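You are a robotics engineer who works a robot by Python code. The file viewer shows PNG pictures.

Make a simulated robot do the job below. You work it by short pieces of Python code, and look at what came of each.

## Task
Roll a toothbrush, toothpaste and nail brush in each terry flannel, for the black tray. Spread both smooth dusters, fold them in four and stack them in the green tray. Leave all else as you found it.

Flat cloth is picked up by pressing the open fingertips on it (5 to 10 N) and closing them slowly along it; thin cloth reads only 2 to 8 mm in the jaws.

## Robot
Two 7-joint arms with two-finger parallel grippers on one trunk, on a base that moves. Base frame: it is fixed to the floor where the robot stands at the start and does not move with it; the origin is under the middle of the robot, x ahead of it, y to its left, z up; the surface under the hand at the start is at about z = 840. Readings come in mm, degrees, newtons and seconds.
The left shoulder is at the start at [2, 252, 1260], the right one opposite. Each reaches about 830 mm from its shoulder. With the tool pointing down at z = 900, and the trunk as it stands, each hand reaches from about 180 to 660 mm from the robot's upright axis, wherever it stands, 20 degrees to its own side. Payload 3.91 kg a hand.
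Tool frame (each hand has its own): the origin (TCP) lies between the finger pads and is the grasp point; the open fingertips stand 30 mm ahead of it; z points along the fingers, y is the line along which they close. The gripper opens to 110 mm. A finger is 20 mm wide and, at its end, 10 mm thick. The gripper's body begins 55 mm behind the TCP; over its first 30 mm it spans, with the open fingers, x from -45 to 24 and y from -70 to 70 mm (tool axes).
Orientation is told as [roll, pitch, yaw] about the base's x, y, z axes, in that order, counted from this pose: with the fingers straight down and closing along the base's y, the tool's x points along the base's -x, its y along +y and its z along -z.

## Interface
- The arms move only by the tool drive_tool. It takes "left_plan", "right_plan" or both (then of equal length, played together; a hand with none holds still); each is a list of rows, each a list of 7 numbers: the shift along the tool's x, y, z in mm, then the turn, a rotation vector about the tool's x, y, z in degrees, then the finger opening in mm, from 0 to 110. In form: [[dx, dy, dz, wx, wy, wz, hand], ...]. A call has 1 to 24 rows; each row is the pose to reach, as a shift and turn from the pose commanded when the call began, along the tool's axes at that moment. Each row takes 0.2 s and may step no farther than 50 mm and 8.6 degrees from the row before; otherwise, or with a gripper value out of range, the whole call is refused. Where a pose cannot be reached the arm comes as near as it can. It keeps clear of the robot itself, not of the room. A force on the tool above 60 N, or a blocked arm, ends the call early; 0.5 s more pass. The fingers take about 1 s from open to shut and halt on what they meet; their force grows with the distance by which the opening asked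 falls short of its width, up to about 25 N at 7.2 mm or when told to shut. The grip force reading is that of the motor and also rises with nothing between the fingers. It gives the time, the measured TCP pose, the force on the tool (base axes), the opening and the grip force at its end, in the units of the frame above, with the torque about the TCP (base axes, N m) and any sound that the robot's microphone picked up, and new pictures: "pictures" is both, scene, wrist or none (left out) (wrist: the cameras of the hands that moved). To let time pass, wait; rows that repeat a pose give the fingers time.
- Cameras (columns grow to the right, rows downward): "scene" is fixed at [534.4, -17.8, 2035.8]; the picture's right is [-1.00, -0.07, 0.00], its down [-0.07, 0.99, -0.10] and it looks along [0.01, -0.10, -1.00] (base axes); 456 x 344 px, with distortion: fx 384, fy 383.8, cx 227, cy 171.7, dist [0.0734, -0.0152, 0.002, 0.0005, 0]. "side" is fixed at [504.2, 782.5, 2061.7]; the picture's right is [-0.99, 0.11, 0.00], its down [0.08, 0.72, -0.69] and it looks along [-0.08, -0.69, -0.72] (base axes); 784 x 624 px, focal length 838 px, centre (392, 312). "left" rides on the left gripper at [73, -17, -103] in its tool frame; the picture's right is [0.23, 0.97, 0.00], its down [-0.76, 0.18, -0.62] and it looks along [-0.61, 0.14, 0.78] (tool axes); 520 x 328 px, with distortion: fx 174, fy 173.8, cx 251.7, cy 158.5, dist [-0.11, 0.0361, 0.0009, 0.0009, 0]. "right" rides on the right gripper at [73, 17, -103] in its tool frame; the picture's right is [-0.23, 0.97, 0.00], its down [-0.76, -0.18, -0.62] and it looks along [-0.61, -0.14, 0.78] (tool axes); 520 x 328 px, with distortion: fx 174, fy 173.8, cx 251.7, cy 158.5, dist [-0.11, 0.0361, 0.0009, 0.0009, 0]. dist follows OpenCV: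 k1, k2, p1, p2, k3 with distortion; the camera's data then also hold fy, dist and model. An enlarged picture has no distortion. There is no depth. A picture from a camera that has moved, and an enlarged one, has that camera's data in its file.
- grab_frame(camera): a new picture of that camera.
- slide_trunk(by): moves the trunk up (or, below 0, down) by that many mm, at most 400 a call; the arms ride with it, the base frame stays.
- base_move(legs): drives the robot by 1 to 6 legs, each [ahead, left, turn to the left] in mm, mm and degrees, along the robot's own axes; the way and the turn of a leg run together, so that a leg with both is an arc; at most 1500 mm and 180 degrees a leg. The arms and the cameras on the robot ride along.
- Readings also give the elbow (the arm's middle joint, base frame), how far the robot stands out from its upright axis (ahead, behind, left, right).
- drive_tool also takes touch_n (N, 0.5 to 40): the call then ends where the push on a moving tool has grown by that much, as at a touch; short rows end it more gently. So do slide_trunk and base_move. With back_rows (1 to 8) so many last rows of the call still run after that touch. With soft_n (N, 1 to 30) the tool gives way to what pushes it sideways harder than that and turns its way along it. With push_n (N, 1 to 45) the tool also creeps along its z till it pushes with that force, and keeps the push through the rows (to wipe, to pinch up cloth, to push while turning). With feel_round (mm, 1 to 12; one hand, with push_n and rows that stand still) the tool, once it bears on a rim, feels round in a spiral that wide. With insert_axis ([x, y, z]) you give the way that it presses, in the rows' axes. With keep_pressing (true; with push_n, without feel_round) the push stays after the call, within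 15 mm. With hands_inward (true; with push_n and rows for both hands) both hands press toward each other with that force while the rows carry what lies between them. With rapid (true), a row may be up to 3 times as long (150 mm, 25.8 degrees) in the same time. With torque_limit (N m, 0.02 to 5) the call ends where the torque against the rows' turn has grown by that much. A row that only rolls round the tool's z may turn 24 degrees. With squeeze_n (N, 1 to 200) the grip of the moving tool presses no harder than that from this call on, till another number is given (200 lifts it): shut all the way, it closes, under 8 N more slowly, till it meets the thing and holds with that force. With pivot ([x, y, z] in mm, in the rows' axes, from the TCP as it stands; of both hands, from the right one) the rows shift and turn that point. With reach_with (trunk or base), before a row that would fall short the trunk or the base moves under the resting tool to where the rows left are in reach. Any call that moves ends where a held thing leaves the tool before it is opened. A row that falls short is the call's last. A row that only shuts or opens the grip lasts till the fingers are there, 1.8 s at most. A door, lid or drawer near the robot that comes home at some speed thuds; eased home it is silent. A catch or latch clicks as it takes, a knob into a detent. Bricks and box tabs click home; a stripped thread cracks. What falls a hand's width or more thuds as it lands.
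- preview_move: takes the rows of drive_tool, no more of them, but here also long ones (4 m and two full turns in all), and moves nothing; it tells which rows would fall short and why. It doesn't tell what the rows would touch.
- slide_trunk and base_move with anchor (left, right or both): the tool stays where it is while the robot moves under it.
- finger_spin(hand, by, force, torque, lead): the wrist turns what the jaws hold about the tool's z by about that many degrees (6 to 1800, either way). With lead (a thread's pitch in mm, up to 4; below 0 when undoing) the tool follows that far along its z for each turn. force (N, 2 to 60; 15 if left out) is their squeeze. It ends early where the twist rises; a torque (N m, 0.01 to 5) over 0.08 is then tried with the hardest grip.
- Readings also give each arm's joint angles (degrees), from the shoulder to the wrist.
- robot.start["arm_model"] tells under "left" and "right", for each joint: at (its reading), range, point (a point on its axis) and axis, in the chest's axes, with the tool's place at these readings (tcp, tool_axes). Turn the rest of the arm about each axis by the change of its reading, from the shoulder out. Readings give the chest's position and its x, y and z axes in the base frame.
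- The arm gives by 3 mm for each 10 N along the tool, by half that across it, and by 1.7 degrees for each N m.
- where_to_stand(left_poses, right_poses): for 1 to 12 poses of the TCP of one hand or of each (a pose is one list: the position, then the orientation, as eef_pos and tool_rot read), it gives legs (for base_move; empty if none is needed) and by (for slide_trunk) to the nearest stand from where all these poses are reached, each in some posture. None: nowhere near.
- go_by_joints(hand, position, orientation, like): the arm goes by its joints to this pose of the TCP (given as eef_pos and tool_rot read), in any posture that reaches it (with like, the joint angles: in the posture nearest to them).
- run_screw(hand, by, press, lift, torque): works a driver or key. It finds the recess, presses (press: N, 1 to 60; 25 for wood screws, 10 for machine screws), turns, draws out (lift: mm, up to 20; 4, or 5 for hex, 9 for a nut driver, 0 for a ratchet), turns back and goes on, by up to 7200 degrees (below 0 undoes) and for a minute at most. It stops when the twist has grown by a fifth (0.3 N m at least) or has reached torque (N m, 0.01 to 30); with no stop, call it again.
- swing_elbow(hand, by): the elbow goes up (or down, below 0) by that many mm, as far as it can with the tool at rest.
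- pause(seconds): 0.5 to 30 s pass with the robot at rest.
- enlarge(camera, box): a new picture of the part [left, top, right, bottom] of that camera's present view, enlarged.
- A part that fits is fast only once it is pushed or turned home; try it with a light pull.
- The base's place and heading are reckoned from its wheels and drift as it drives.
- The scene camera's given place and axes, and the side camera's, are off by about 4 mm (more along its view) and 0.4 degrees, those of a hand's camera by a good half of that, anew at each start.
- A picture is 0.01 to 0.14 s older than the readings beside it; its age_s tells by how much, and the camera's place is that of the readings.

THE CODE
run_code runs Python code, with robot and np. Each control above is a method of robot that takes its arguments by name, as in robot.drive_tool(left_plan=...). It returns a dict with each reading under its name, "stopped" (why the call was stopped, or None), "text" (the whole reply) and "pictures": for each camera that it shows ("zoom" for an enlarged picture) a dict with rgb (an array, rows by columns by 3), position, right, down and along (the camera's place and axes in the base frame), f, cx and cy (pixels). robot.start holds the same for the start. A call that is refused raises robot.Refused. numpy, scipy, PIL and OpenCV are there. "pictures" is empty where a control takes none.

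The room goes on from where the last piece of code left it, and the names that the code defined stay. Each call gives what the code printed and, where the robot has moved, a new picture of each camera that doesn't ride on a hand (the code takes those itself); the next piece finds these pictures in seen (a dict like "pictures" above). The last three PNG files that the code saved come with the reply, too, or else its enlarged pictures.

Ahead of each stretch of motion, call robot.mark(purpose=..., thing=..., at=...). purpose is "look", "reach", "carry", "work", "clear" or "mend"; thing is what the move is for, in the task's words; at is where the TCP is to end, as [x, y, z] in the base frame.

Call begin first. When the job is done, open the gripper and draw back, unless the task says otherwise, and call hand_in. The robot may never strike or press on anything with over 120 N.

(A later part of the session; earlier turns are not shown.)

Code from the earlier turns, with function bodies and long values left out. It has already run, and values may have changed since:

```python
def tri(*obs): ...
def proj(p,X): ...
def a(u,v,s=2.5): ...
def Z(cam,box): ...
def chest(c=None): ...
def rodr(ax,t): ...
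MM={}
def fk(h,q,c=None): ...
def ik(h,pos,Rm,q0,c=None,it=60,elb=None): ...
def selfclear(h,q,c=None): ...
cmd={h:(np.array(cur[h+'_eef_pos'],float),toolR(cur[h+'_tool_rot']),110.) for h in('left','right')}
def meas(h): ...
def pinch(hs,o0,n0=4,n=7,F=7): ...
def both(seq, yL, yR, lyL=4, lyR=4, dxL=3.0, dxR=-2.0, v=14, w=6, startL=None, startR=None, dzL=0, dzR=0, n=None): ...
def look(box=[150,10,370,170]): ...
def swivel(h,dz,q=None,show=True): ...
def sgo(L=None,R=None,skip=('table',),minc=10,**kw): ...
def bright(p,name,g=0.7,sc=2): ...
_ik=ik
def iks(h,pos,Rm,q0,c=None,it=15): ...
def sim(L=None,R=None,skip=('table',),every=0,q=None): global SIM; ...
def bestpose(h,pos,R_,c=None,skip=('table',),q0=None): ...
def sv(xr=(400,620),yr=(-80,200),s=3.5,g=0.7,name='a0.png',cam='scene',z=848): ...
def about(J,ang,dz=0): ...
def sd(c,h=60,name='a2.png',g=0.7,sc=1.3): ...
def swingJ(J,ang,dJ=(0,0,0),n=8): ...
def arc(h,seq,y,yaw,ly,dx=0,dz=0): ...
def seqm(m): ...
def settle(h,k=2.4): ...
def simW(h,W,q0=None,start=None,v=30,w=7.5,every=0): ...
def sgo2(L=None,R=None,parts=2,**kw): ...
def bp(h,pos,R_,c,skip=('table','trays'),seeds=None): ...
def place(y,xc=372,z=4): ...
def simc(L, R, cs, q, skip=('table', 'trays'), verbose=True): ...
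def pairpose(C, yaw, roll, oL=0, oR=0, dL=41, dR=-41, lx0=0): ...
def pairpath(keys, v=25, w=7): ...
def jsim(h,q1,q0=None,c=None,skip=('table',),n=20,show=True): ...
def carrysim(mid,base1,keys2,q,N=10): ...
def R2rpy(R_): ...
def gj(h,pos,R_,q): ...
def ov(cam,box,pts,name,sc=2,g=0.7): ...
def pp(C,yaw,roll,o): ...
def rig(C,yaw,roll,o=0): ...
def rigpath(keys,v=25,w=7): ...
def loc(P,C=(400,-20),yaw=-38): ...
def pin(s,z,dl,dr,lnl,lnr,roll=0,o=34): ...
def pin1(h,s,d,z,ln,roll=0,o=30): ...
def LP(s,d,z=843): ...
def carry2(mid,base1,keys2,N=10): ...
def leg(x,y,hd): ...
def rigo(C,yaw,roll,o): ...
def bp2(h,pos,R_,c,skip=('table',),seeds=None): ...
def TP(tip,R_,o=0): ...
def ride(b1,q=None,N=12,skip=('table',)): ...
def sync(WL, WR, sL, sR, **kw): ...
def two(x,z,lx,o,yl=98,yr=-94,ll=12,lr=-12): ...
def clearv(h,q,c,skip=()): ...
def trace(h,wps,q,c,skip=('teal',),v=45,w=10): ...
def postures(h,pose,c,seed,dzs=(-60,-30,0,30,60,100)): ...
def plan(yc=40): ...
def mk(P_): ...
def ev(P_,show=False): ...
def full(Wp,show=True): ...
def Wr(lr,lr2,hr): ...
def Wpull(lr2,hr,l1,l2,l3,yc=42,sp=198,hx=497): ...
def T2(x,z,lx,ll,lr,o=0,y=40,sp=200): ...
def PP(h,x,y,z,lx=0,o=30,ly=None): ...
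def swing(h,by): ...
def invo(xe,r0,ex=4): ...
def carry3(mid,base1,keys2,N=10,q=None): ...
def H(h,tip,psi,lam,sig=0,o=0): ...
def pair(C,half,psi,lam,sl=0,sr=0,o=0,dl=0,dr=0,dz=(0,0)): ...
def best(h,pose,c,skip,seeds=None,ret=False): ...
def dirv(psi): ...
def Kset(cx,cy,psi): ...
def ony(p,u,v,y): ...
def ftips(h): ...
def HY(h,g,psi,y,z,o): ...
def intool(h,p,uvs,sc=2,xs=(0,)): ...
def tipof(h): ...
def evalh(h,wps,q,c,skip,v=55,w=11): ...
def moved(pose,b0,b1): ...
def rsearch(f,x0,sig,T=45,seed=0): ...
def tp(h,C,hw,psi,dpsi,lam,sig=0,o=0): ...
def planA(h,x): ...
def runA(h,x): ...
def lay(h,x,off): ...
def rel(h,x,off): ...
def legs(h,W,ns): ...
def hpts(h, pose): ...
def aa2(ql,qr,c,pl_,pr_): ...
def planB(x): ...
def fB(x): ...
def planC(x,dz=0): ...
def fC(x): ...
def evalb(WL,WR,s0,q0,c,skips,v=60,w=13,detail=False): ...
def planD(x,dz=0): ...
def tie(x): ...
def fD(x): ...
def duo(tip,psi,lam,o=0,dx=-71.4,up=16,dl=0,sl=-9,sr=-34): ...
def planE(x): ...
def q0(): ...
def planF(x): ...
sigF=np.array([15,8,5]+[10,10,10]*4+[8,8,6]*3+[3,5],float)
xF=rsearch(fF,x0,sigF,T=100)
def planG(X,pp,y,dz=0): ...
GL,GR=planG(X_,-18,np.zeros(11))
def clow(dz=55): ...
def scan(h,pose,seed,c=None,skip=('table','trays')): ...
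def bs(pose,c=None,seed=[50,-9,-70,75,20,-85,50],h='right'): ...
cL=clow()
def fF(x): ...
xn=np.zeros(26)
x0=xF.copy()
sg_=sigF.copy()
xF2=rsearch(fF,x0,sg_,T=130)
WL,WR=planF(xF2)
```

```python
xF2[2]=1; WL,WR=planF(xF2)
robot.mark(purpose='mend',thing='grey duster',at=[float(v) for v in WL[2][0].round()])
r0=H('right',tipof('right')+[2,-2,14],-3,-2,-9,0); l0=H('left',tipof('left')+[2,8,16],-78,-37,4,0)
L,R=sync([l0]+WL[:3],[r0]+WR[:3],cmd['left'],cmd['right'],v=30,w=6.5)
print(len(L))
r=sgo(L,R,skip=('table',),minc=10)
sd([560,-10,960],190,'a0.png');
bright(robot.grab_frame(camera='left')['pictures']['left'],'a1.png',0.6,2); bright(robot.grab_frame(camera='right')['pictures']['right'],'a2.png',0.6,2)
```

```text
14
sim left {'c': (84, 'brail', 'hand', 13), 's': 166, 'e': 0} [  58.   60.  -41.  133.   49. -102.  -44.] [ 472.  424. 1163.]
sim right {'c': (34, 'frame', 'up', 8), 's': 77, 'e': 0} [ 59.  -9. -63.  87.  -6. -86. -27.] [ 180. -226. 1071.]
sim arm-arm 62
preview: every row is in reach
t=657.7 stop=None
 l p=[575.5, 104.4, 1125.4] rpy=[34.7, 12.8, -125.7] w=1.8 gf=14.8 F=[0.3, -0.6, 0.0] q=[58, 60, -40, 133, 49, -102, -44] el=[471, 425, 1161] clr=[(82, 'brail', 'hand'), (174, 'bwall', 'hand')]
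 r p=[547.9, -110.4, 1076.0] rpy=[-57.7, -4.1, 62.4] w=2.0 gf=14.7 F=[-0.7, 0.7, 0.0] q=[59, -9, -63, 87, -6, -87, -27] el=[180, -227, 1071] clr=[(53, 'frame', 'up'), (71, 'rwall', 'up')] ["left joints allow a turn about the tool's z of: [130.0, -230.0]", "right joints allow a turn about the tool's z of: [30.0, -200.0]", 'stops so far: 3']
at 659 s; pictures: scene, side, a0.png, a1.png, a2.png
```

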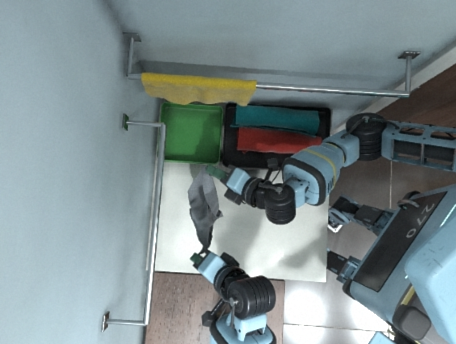

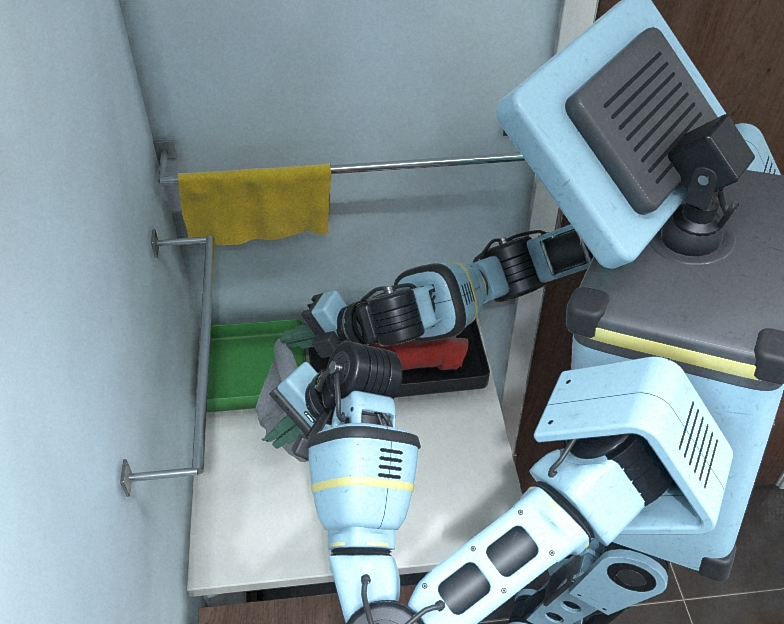

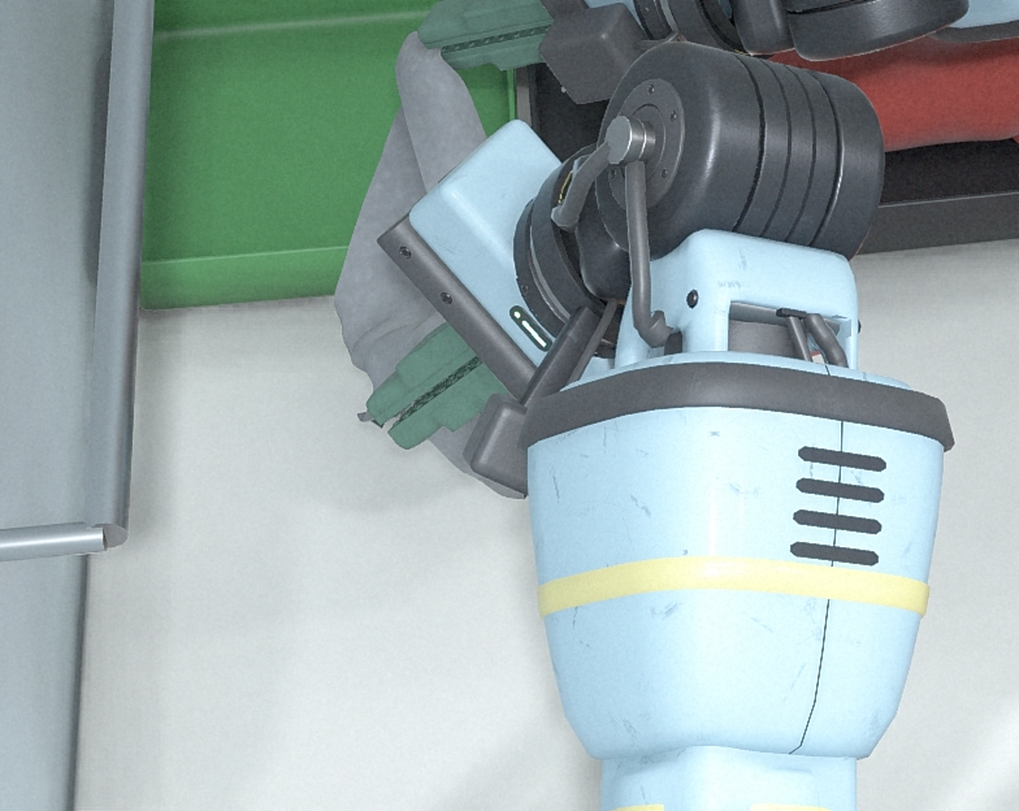

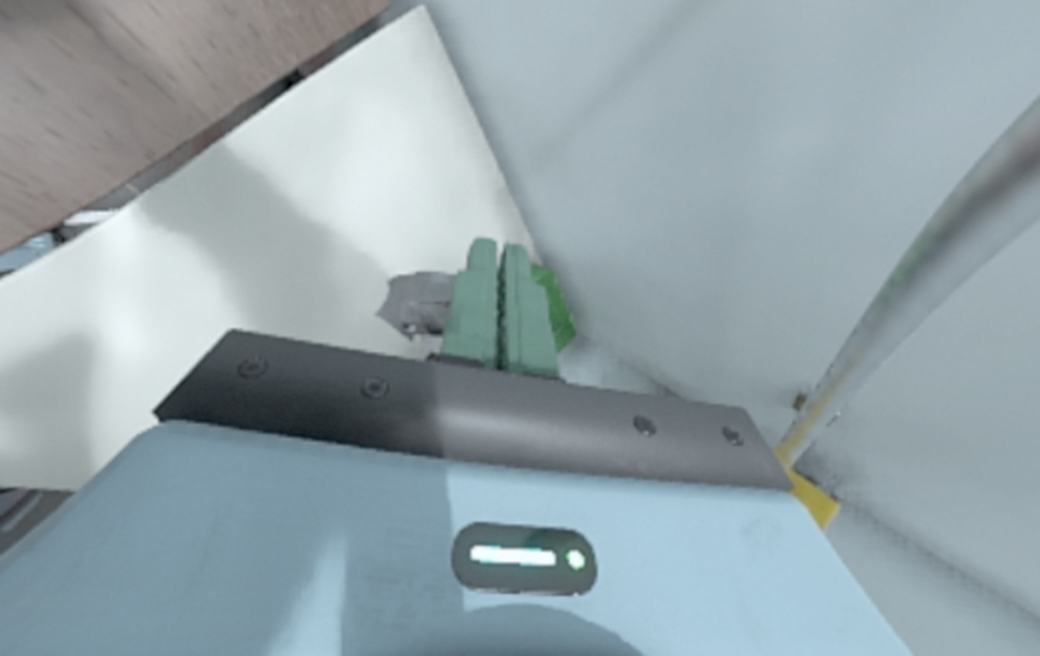

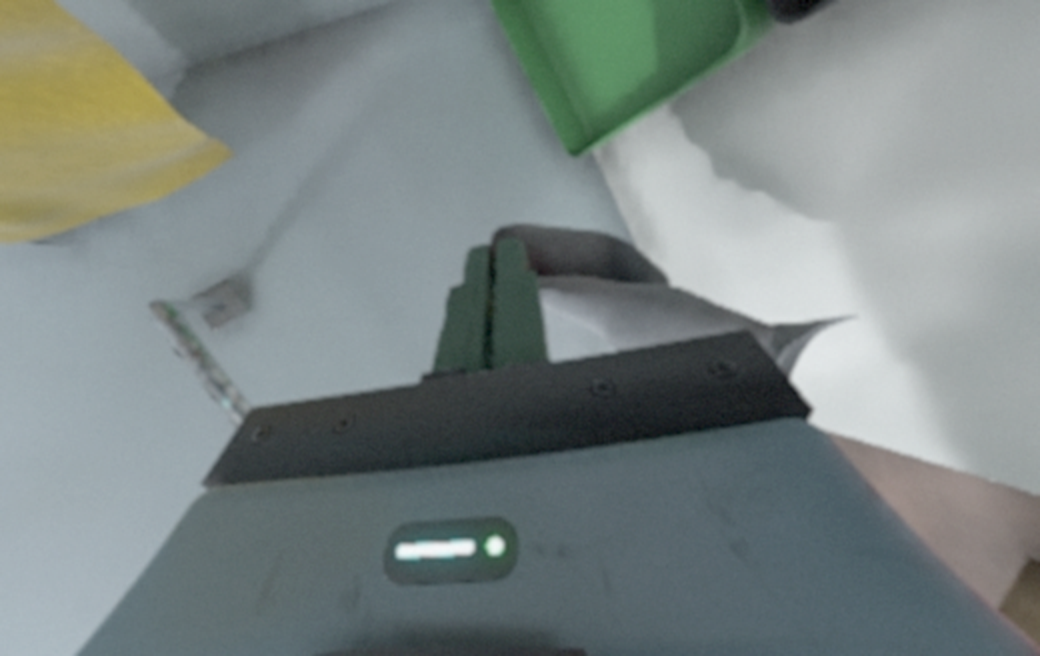

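```python
ps=Z('scene',[165,150,255,270]); bright(ps,'a0.png',0.6,2.2)
pr=Z('right',[230,90,450,230]); bright(pr,'a1.png',0.5,2)
pl=Z('left',[170,100,300,190]); bright(pl,'a2.png',0.6,2)
print(ps['rgb'].shape)
```

```text
(347, 456, 3)
at 659 s; pictures: a0.png, a1.png, a2.png
```

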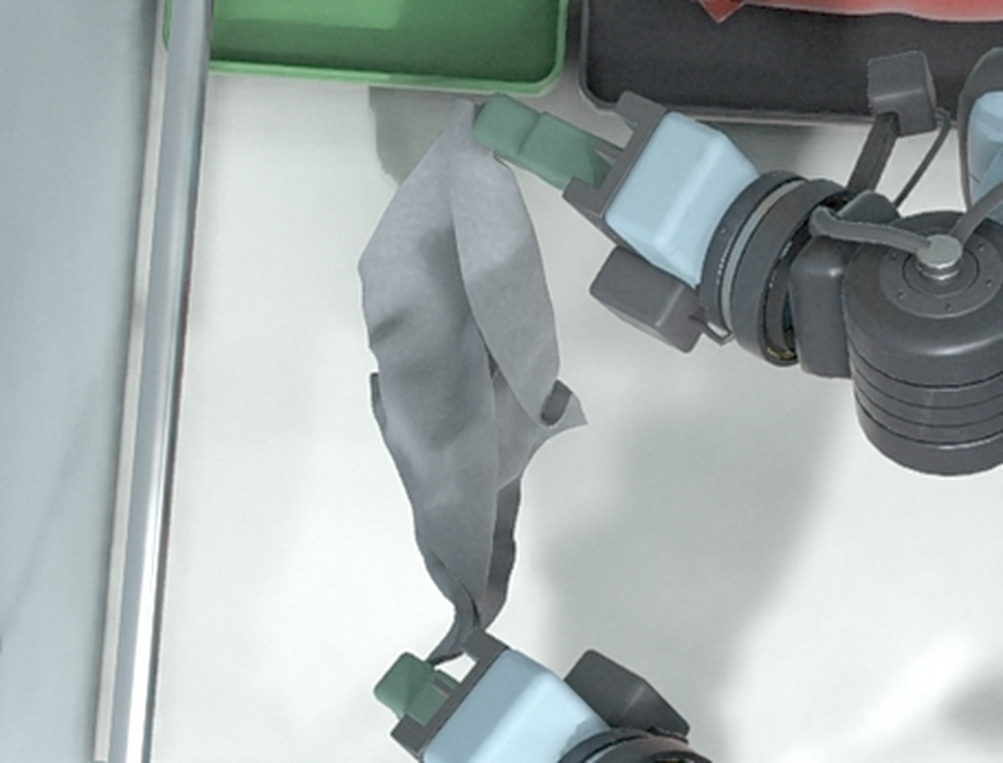

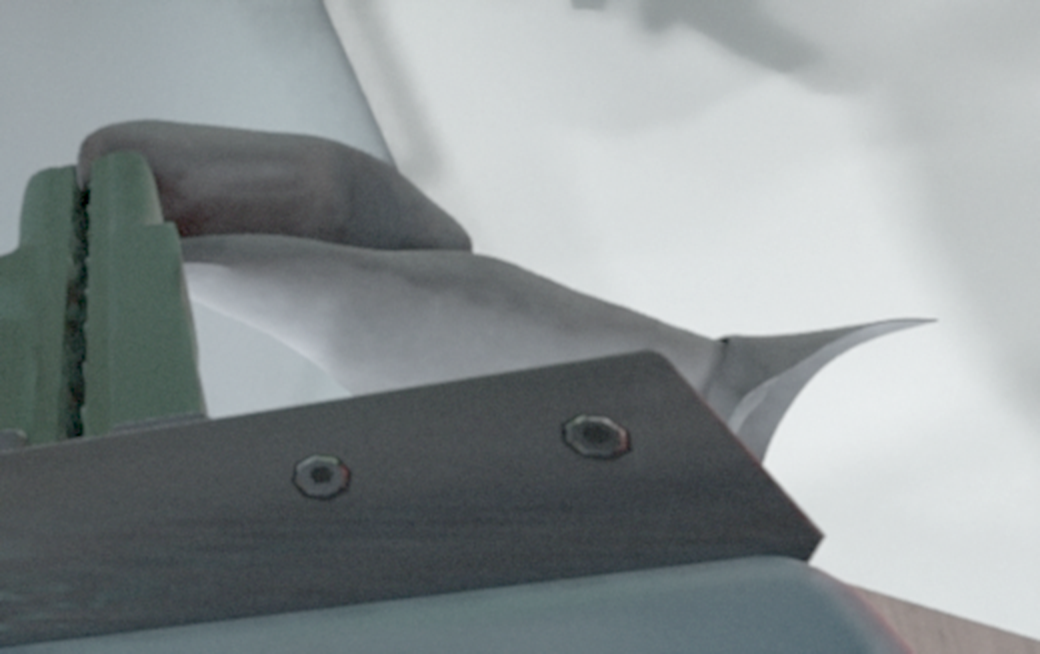

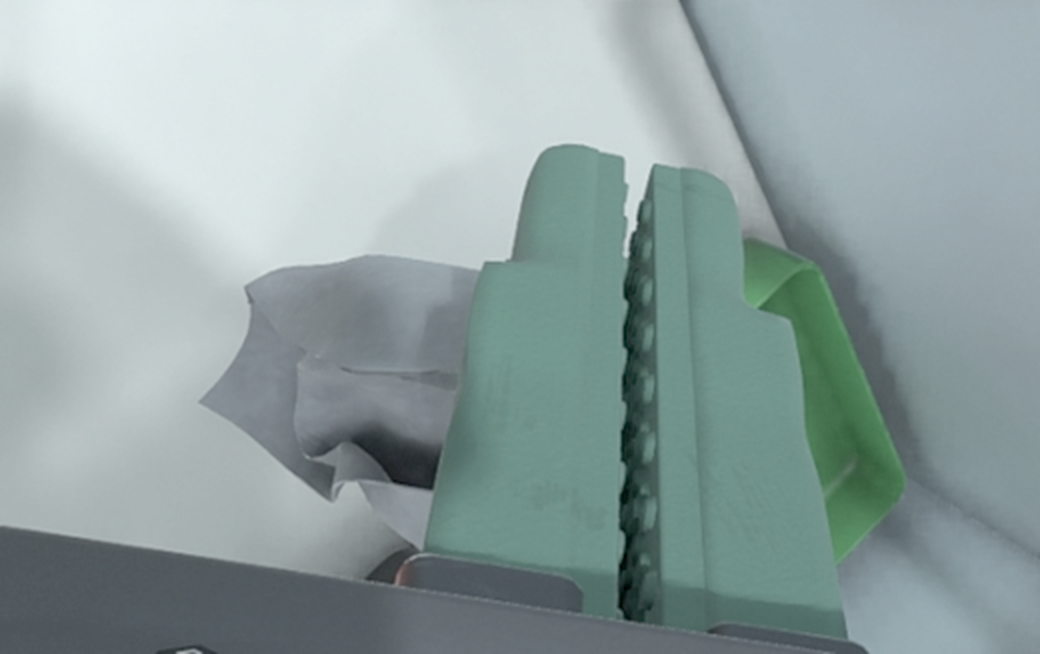

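```python
c1_=tri((ps,*a(584,423,2.2)),(pr,*a(937,320,2)),(pl,*a(200,402,2))); print(c1_)
print('tips',tipof('left'),tipof('right'),np.linalg.norm(c1_[0]-tipof('left')),np.linalg.norm(c1_[0]-tipof('right')))
print(tri((ps,*a(584,423,2.2)),(pr,*a(937,320,2))),tri((ps,*a(584,423,2.2)),(pl,*a(200,402,2))))
p4=sd([600,0,1000],120,'a0.png',sc=1.4)
ps2_=Z('scene',[180,185,235,240]); bright(ps2_,'a1.png',0.6,2.2)
pl2=Z('left',[185,125,245,175]); bright(pl2,'a2.png',0.6,2)
```

```text
(array([530.2,   1. , 907. ]), [1.6, 1.3, 0.4])
tips [ 591.30366475   98.52904656 1105.        ] [ 572.12940135 -120.63378702 1060.        ] 229.0187170729564 199.90460935511263
(array([5.301e+02, 7.000e-01, 9.078e+02]), [1.4, 1.4]) (array([ 5.305e+02, -1.000e-01,  9.046e+02]), [0.7, 0.7])
at 659 s; pictures: a0.png, a1.png, a2.png
```

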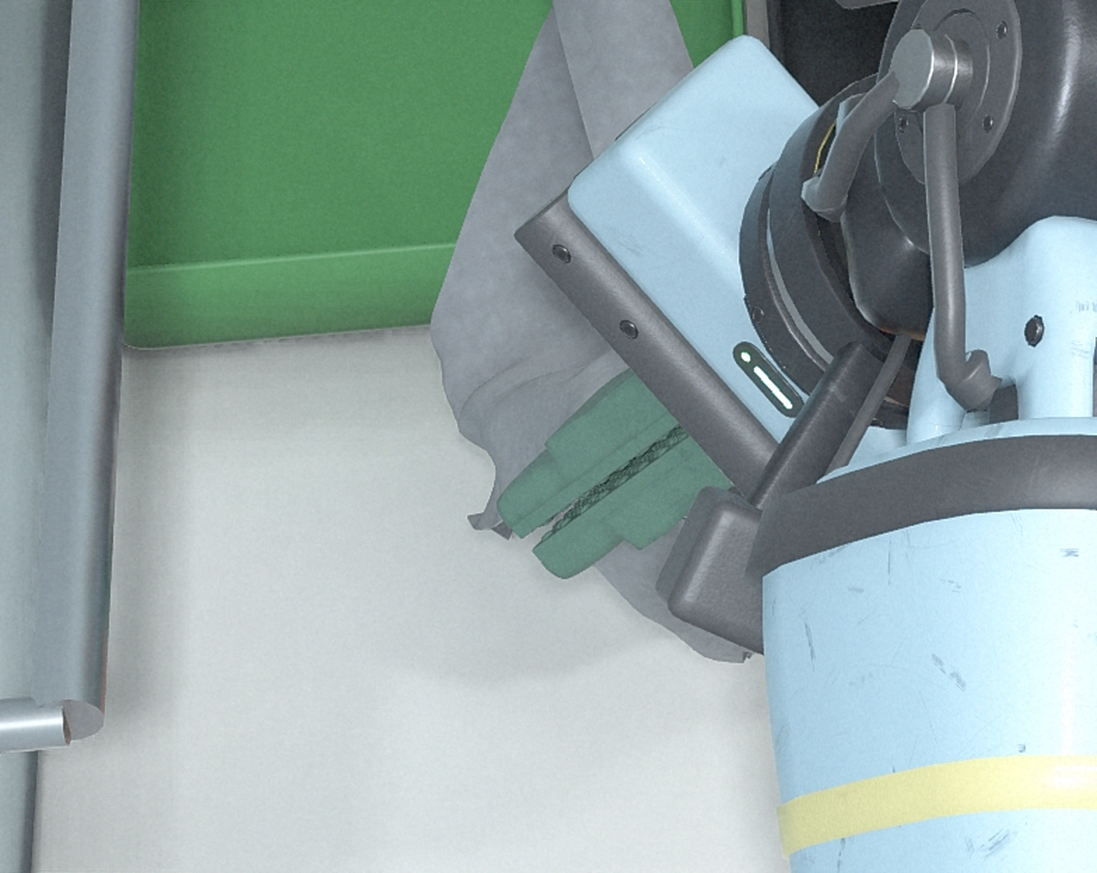

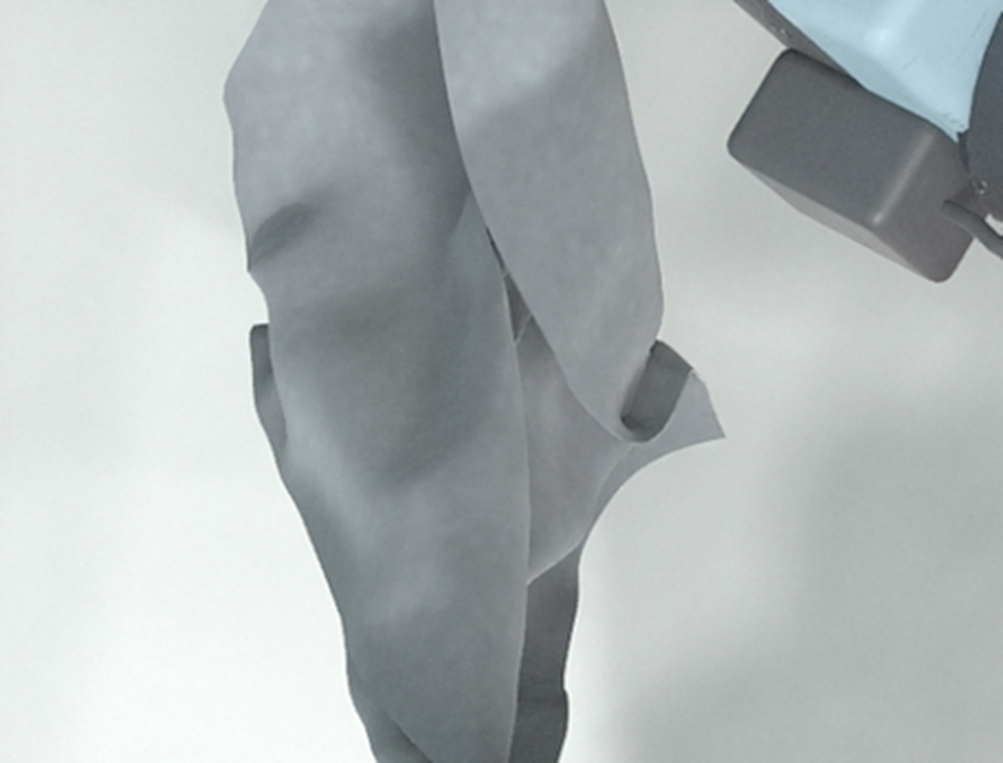

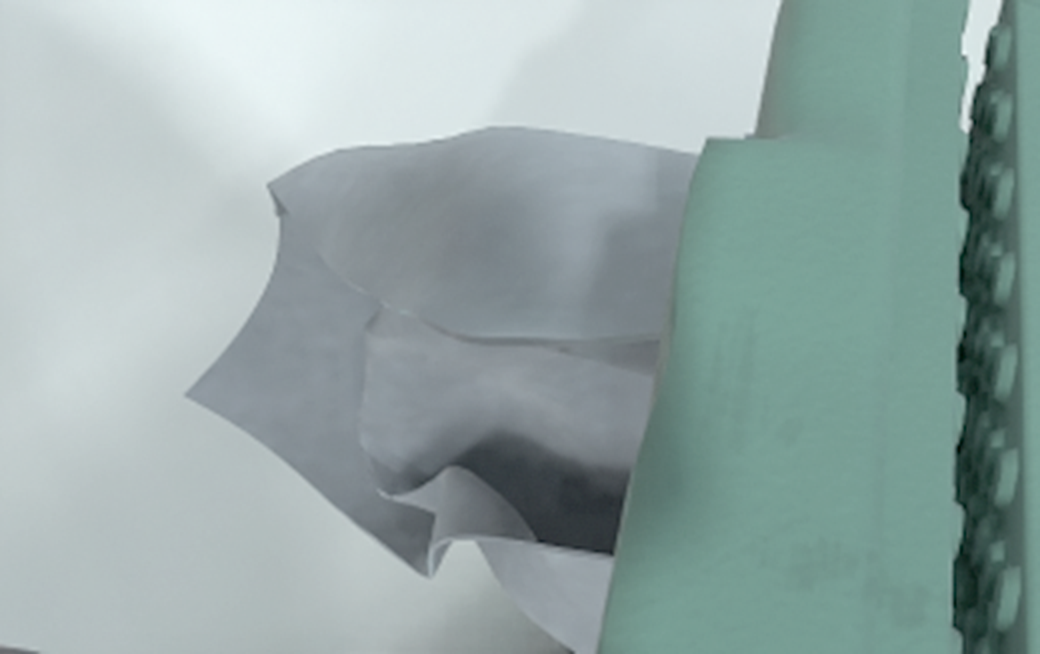

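```python
print(tri((ps2_,*a(255,327,2.2)),(p4,*a(469,517,1.4))))
print(tri((ps2_,*a(255,327,2.2)),(p4,*a(510,538,1.4))))
print(tri((ps2_,*a(225,97,2.2)),(p4,*a(432,330,1.4))),tri((ps2_,*a(248,268,2.2)),(p4,*a(460,430,1.4))))
print('S-bend',tri((ps2_,*a(690,370,2.2)),(pl2,*a(430,577,2))),tri((ps2_,*a(630,440,2.2)),(pl2,*a(385,495,2))))
u,v=proj(robot.grab_frame(camera='side')['pictures']['side'],np.array([620,-10,930.]))[0]; print(u,v)
p5=Z('side',[245,385,325,465]); bright(p5,'a0.png',0.7,1.4)
pr2=Z('right',[330,120,450,220]); bright(pr2,'a1.png',0.45,2)
```

```text
(array([626.7, -15.8, 941.8]), [0.3, 0.3])
(array([622.6, -15.9, 931.1]), [4.8, 4.8])
(array([634.2, -61.3, 962. ]), [0.1, 0.1]) (array([626.8, -27.5, 963.6]), [0.0, 0.0])
S-bend (array([537.6, -13.3, 961. ]), [0.3, 0.3]) (array([545. ,   1.6, 960.3]), [3.4, 3.4])
265.3717412128411 448.38666998721743
at 659 s; pictures: a0.png, a1.png
```

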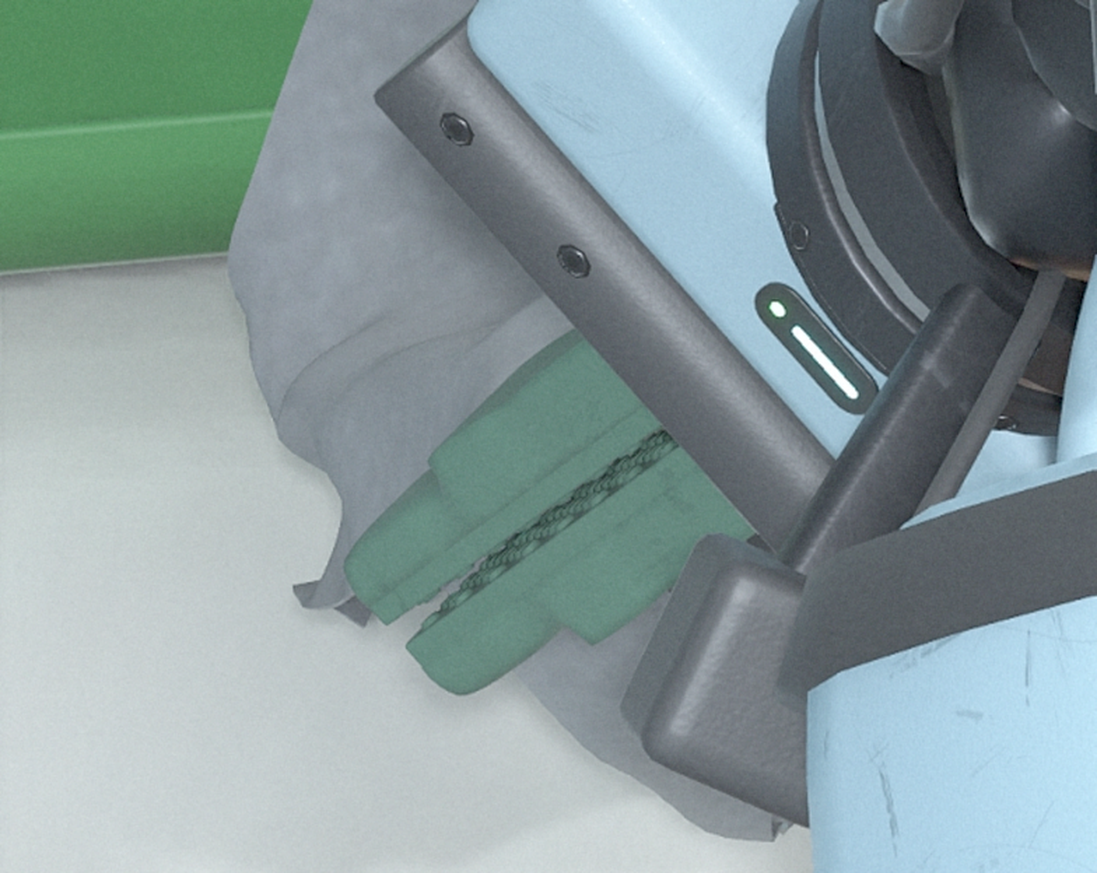

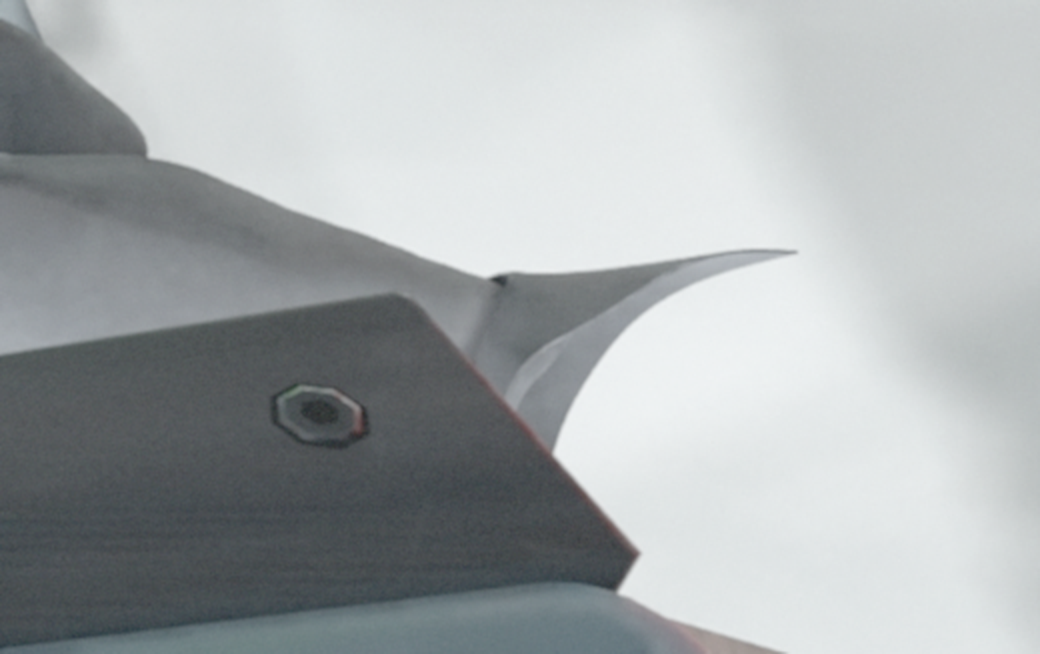

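```python
for P in[(505,-20),(490,-25),(470,-25)]:
    for ps,sg in[(-45,-10),(-45,-18),(-90,-20)]: print(P,ps,sg,bs(H('right',[P[0],P[1],846],ps,0,sg,0)))
tl,tr=tipof('left'),tipof('right')
def planH(x):
    s1=np.array([-65,-12,-56.]); s2=s1+[52,0,-80]
    WL=[H('left',tl+s1,-45+x[0],-34+x[1],-22+x[2],0),H('left',tl+s2,-45+x[3],-28+x[4],-20+x[5],0),H('left',tl+s2+[5,-5,-25],-45+x[3],-28+x[4],-18+x[5],0),H('left',tl+s2+[5,-5,-25],-45+x[3],-28+x[4],-18+x[5],0)]
    WR=[H('right',tr+s1,-34+x[6],-52+x[7],-8+x[8],0),H('right',tr+s2,-34+x[9],-42+x[10],-8+x[11],0),H('right',tr+s2+[8,15,-48],-34+x[9],-34+x[10],-10+x[11],0),H('right',tr+s2+[-25,25,-35],-38+x[9],-25+x[10],-12+x[11],30)]
    return WL,WR
def fH(x):
    m,_=evalb(*planH(x),cmd,q0(),None,('table',),v=70,w=15); return np.minimum(m,38).min()*2+np.minimum(m,38).mean()*2-0.4*np.sum((x/8)**2)
xH=rsearch(fH,np.zeros(12),np.full(12,6.),T=30); print(xH.round(0))
WL,WR=planH(xH); m,q=evalb(WL,WR,cmd,q0(),None,('table',),detail=True)
```

```text
(505, -20) -45 -10 (-6, (65, 'rrail_s', 'up'), 97, [74, -16, -95, 51, 73, -68, -9], [221, -202, 1137])
(505, -20) -45 -18 (34, (46, 'frame', 'up'), 106, [72, -9, -92, 60, 69, -62, -7], [206, -236, 1120])
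(505, -20) -90 -20 (24, (60, 'frame', 'up'), 97, [68, -11, -90, 66, 46, -70, 50], [201, -221, 1102])
(490, -25) -45 -10 (17, (62, 'frame', 'up'), 102, [72, -12, -92, 58, 69, -70, -6], [213, -221, 1126])
(490, -25) -45 -18 (47, (45, 'frame', 'up'), 96, [62, -7, -77, 66, 54, -72, -9], [180, -235, 1075])
(490, -25) -90 -20 (41, (44, 'frame', 'up'), 102, [67, -8, -90, 72, 45, -72, 52], [194, -236, 1096])
(470, -25) -45 -10 (38, (42, 'frame', 'up'), 108, [72, -9, -92, 65, 67, -71, -2], [205, -240, 1121])
(470, -25) -45 -18 (54, (49, 'frame', 'up'), 85, [54, -6, -69, 73, 45, -79, -11], [157, -231, 1044])
(470, -25) -90 -20 (52, (50, 'frame', 'up'), 88, [57, -6, -80, 78, 33, -80, 47], [164, -230, 1052])
evals 285 score 150.0
[ 1. 16. -0.  2.  2.  1. -6. -0. -2.  2.  0. -2.]
0 (38, 'jl') (42, 'frame up') 79 [101, 54, -98, 133, 64, -99, -19] [50, -2, -65, 99, -8, -93, -22] [136, -243, 1027]
1 (52, 'jl') (45, 'frame up') 89 [92, 59, -104, 126, 44, -82, -20] [52, -5, -62, 79, 6, -75, -30] [148, -234, 1036]
2 (54, 'err') (38, 'j2') 108 [89, 58, -105, 123, 42, -78, -21] [52, -9, -61, 67, 12, -69, -33] [158, -215, 1039]
3 (54, 'err') (43, 'j2') 109 [89, 58, -105, 123, 42, -78, -21] [51, -7, -57, 74, 18, -80, -31] [151, -220, 1034]
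at 659 s; pictures: none, as the robot has not moved
```

```python
def planH(x):
    s1=np.array([-76,-14,-54.]); s2=s1+[52,0,-80]
    WL=[H('left',tl+s1,-45+x[0],-34+x[1],-22+x[2],0),H('left',tl+s2,-45+x[3],-28+x[4],-20+x[5],0),H('left',tl+s2+[5,-5,-25],-45+x[3],-28+x[4],-18+x[5],0),H('left',tl+s2+[5,-5,-25],-45+x[3],-28+x[4],-18+x[5],0)]
    WR=[H('right',tr+s1,-34+x[6],-52+x[7],-8+x[8],0),H('right',tr+s2,-34+x[9],-42+x[10],-8+x[11],0),H('right',tr+s2+[8,15,-48],-34+x[9],-34+x[10],-10+x[11],0),H('right',tr+s2+[-25,25,-35],-38+x[9],-25+x[10],-12+x[11],30)]
    return WL,WR
xH=rsearch(fH,xH,np.full(12,5.),T=25); print(xH.round(0))
WL,WR=planH(xH); m,q=evalb(WL,WR,cmd,q0(),None,('table',),detail=True)
if m.min()>=28:
    robot.mark(purpose='mend',thing='grey duster',at=[float(v) for v in WR[1][0].round()])
    L,R=sync(WL[:1],WR[:1],cmd['left'],cmd['right'],v=18,w=5)
    r=sgo(L,R,skip=('table',),minc=10)
    ps=sv((400,620),(-140,120),3.5,z=850,name='a0.png')
    pr=robot.grab_frame(camera='right')['pictures']['right']; bright(pr,'a1.png',0.6,2)
    pl=robot.grab_frame(camera='left')['pictures']['left']; bright(pl,'a2.png',0.6,2)
```

```text
evals 266 score 149.5
[-1. 19.  3.  0. -0. -0. -5. -3.  1.  3. -0.  1.]
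0 (38, 'jl') (39, 'frame up') 92 [98, 55, -93, 133, 68, -99, -23] [50, -1, -67, 101, -10, -95, -22] [132, -246, 1025]
1 (45, 'jl') (42, 'frame up') 90 [88, 59, -101, 130, 40, -86, -19] [52, -4, -63, 81, 4, -78, -29] [145, -237, 1034]
2 (54, 'err') (44, 'j2') 99 [85, 58, -102, 126, 38, -81, -19] [51, -8, -62, 70, 11, -73, -32] [154, -218, 1036]
3 (54, 'err') (47, 'j2') 102 [85, 58, -102, 126, 38, -81, -19] [50, -7, -58, 77, 17, -83, -31] [148, -221, 1031]
sim left {'c': (94, 'brail', 'hand', 0), 's': 136, 'e': 0} [  87.   54.  -80.  133.   64. -105.  -26.] [ 507.  372. 1226.]
sim right {'c': (34, 'frame', 'up', 5), 's': 87, 'e': 0.3} [ 50.  -1. -67. 101. -10. -95. -22.] [ 132. -246. 1025.]
sim arm-arm 54
preview: every row is in reach
t=660.6 stop=None
 l p=[503.7, 84.0, 1074.9] rpy=[16.2, 17.5, -130.5] w=1.8 gf=15.4 F=[0.2, -0.3, -0.1] q=[75, 53, -67, 133, 61, -111, -30] el=[501, 370, 1187] clr=[(128, 'brail', 'fore'), (195, 'bwall', 'up')]
 r p=[474.0, -122.9, 1022.4] rpy=[-55.0, -4.1, 57.0] w=2.0 gf=15.2 F=[-0.8, 0.5, 0.5] q=[50, -1, -67, 101, -11, -95, -22] el=[131, -246, 1024] clr=[(34, 'frame', 'up'), (52, 'rwall', 'up')] ["left joints allow a turn about the tool's z of: [150.0, -200.0]", "right joints allow a turn about the tool's z of: [50.0, -220.0]", 'stops so far: 3']
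at 661 s; pictures: scene, side, a0.png, a1.png, a2.png
```

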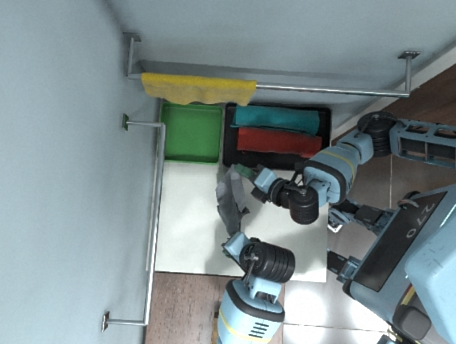

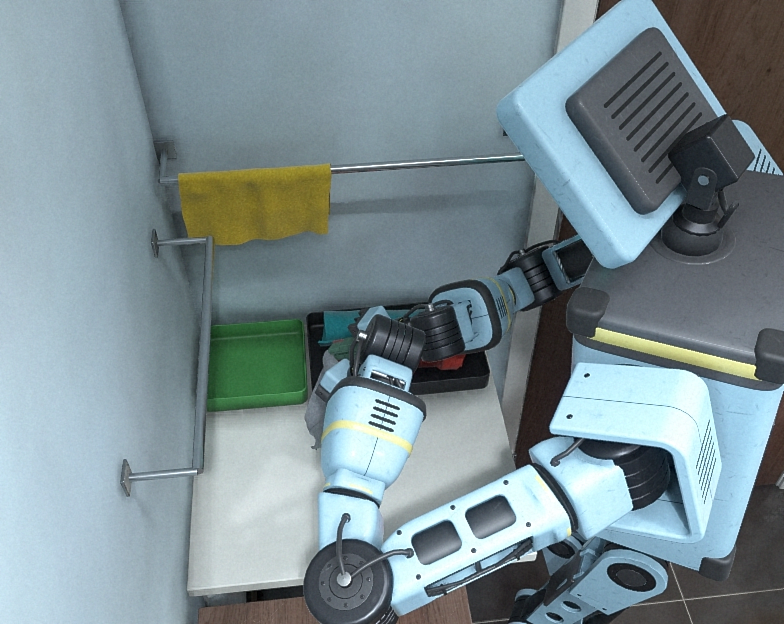

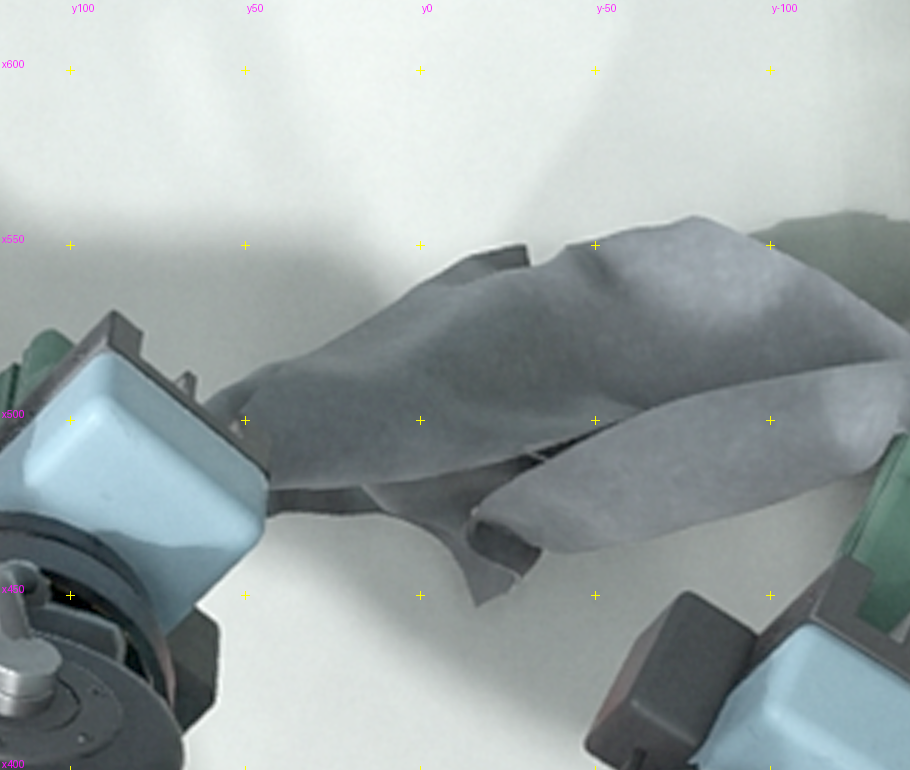

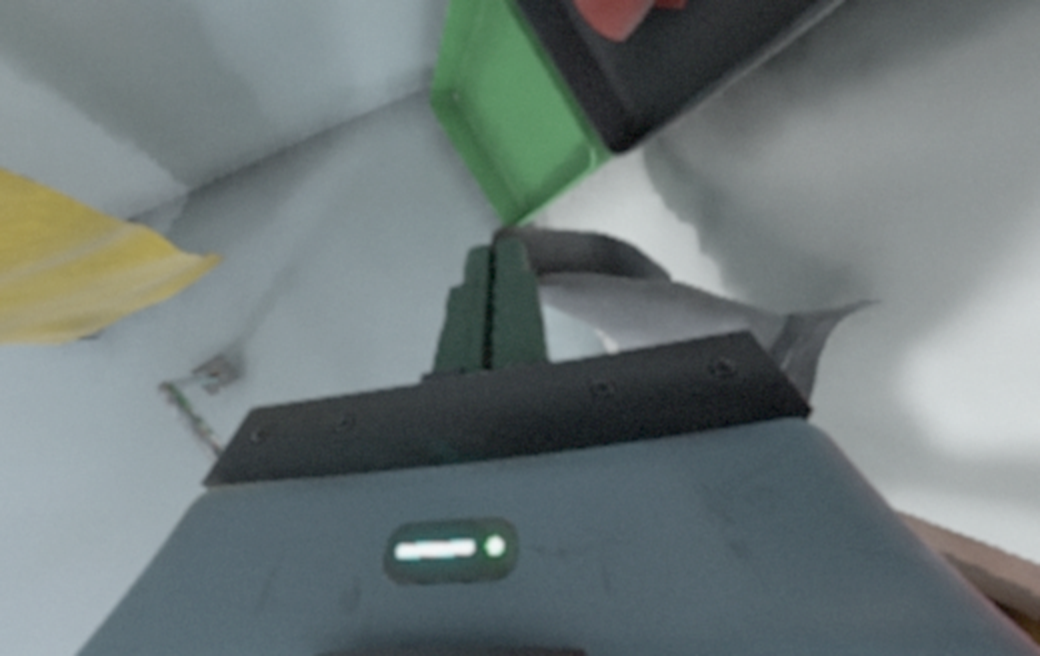

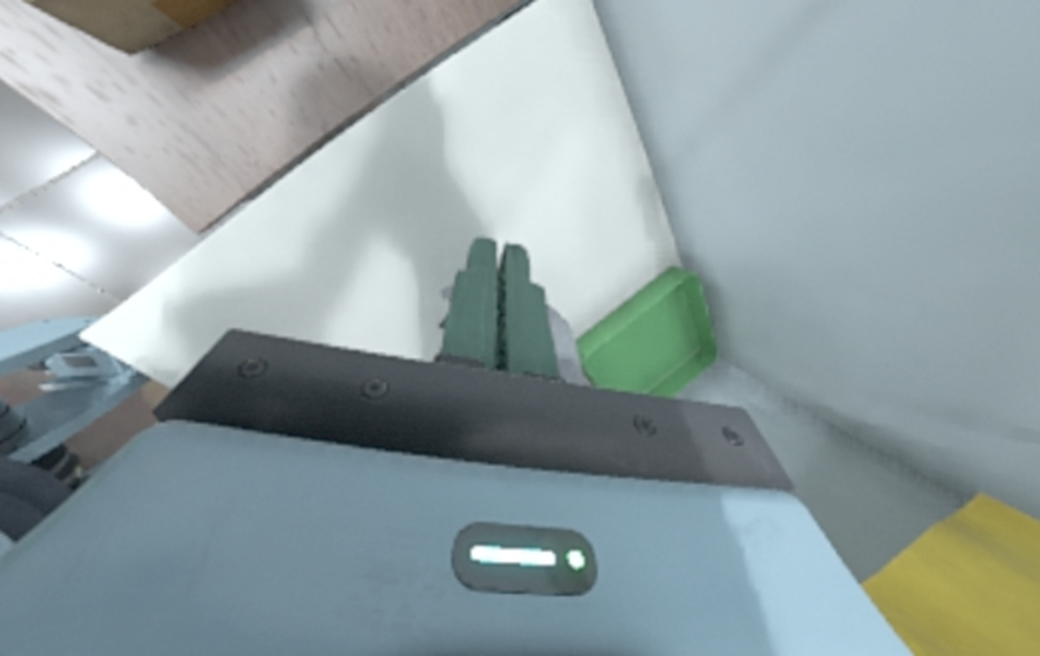

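```python
L,R=sync(WL[1:2],WR[1:2],cmd['left'],cmd['right'],v=16,w=5)
r=sgo(L,R,skip=('table',),minc=10)
ps=sv((400,620),(-140,120),3.5,z=845,name='a0.png')
pr=Z('right',[240,60,500,230]); bright(pr,'a1.png',0.55,2)
sd([500,-20,860],110,'a2.png');
```

```text
sim left {'c': (129, 'brail', 'fore', 0), 's': 145, 'e': 0} [ 65.  58. -75. 130.  35. -93. -29.] [ 479.  406. 1159.]
sim right {'c': (35, 'frame', 'up', 0), 's': 84, 'e': 0} [ 51.  -4. -63.  81.   4. -78. -29.] [ 145. -236. 1033.]
sim arm-arm 52
preview: every row is in reach
t=663.1 stop=None
 l p=[551.0, 86.9, 992.4] rpy=[29.8, 17.3, -124.9] w=1.8 gf=14.8 F=[0.1, -0.5, 0.3] q=[67, 59, -78, 129, 36, -92, -28] el=[481, 407, 1167] clr=[(131, 'brail', 'fore'), (191, 'box', 'fore')]
 r p=[528.5, -127.6, 947.2] rpy=[-42.6, -5.3, 64.1] w=2.0 gf=15.0 F=[-0.8, 0.7, 0.2] q=[51, -4, -63, 81, 4, -78, -29] el=[144, -235, 1032] clr=[(45, 'frame', 'up'), (63, 'rwall', 'up')] ["left joints allow a turn about the tool's z of: [170.0, -280.0]", "right joints allow a turn about the tool's z of: [50.0, -200.0]", 'stops so far: 3']
at 663 s; pictures: scene, side, a0.png, a1.png, a2.png
```

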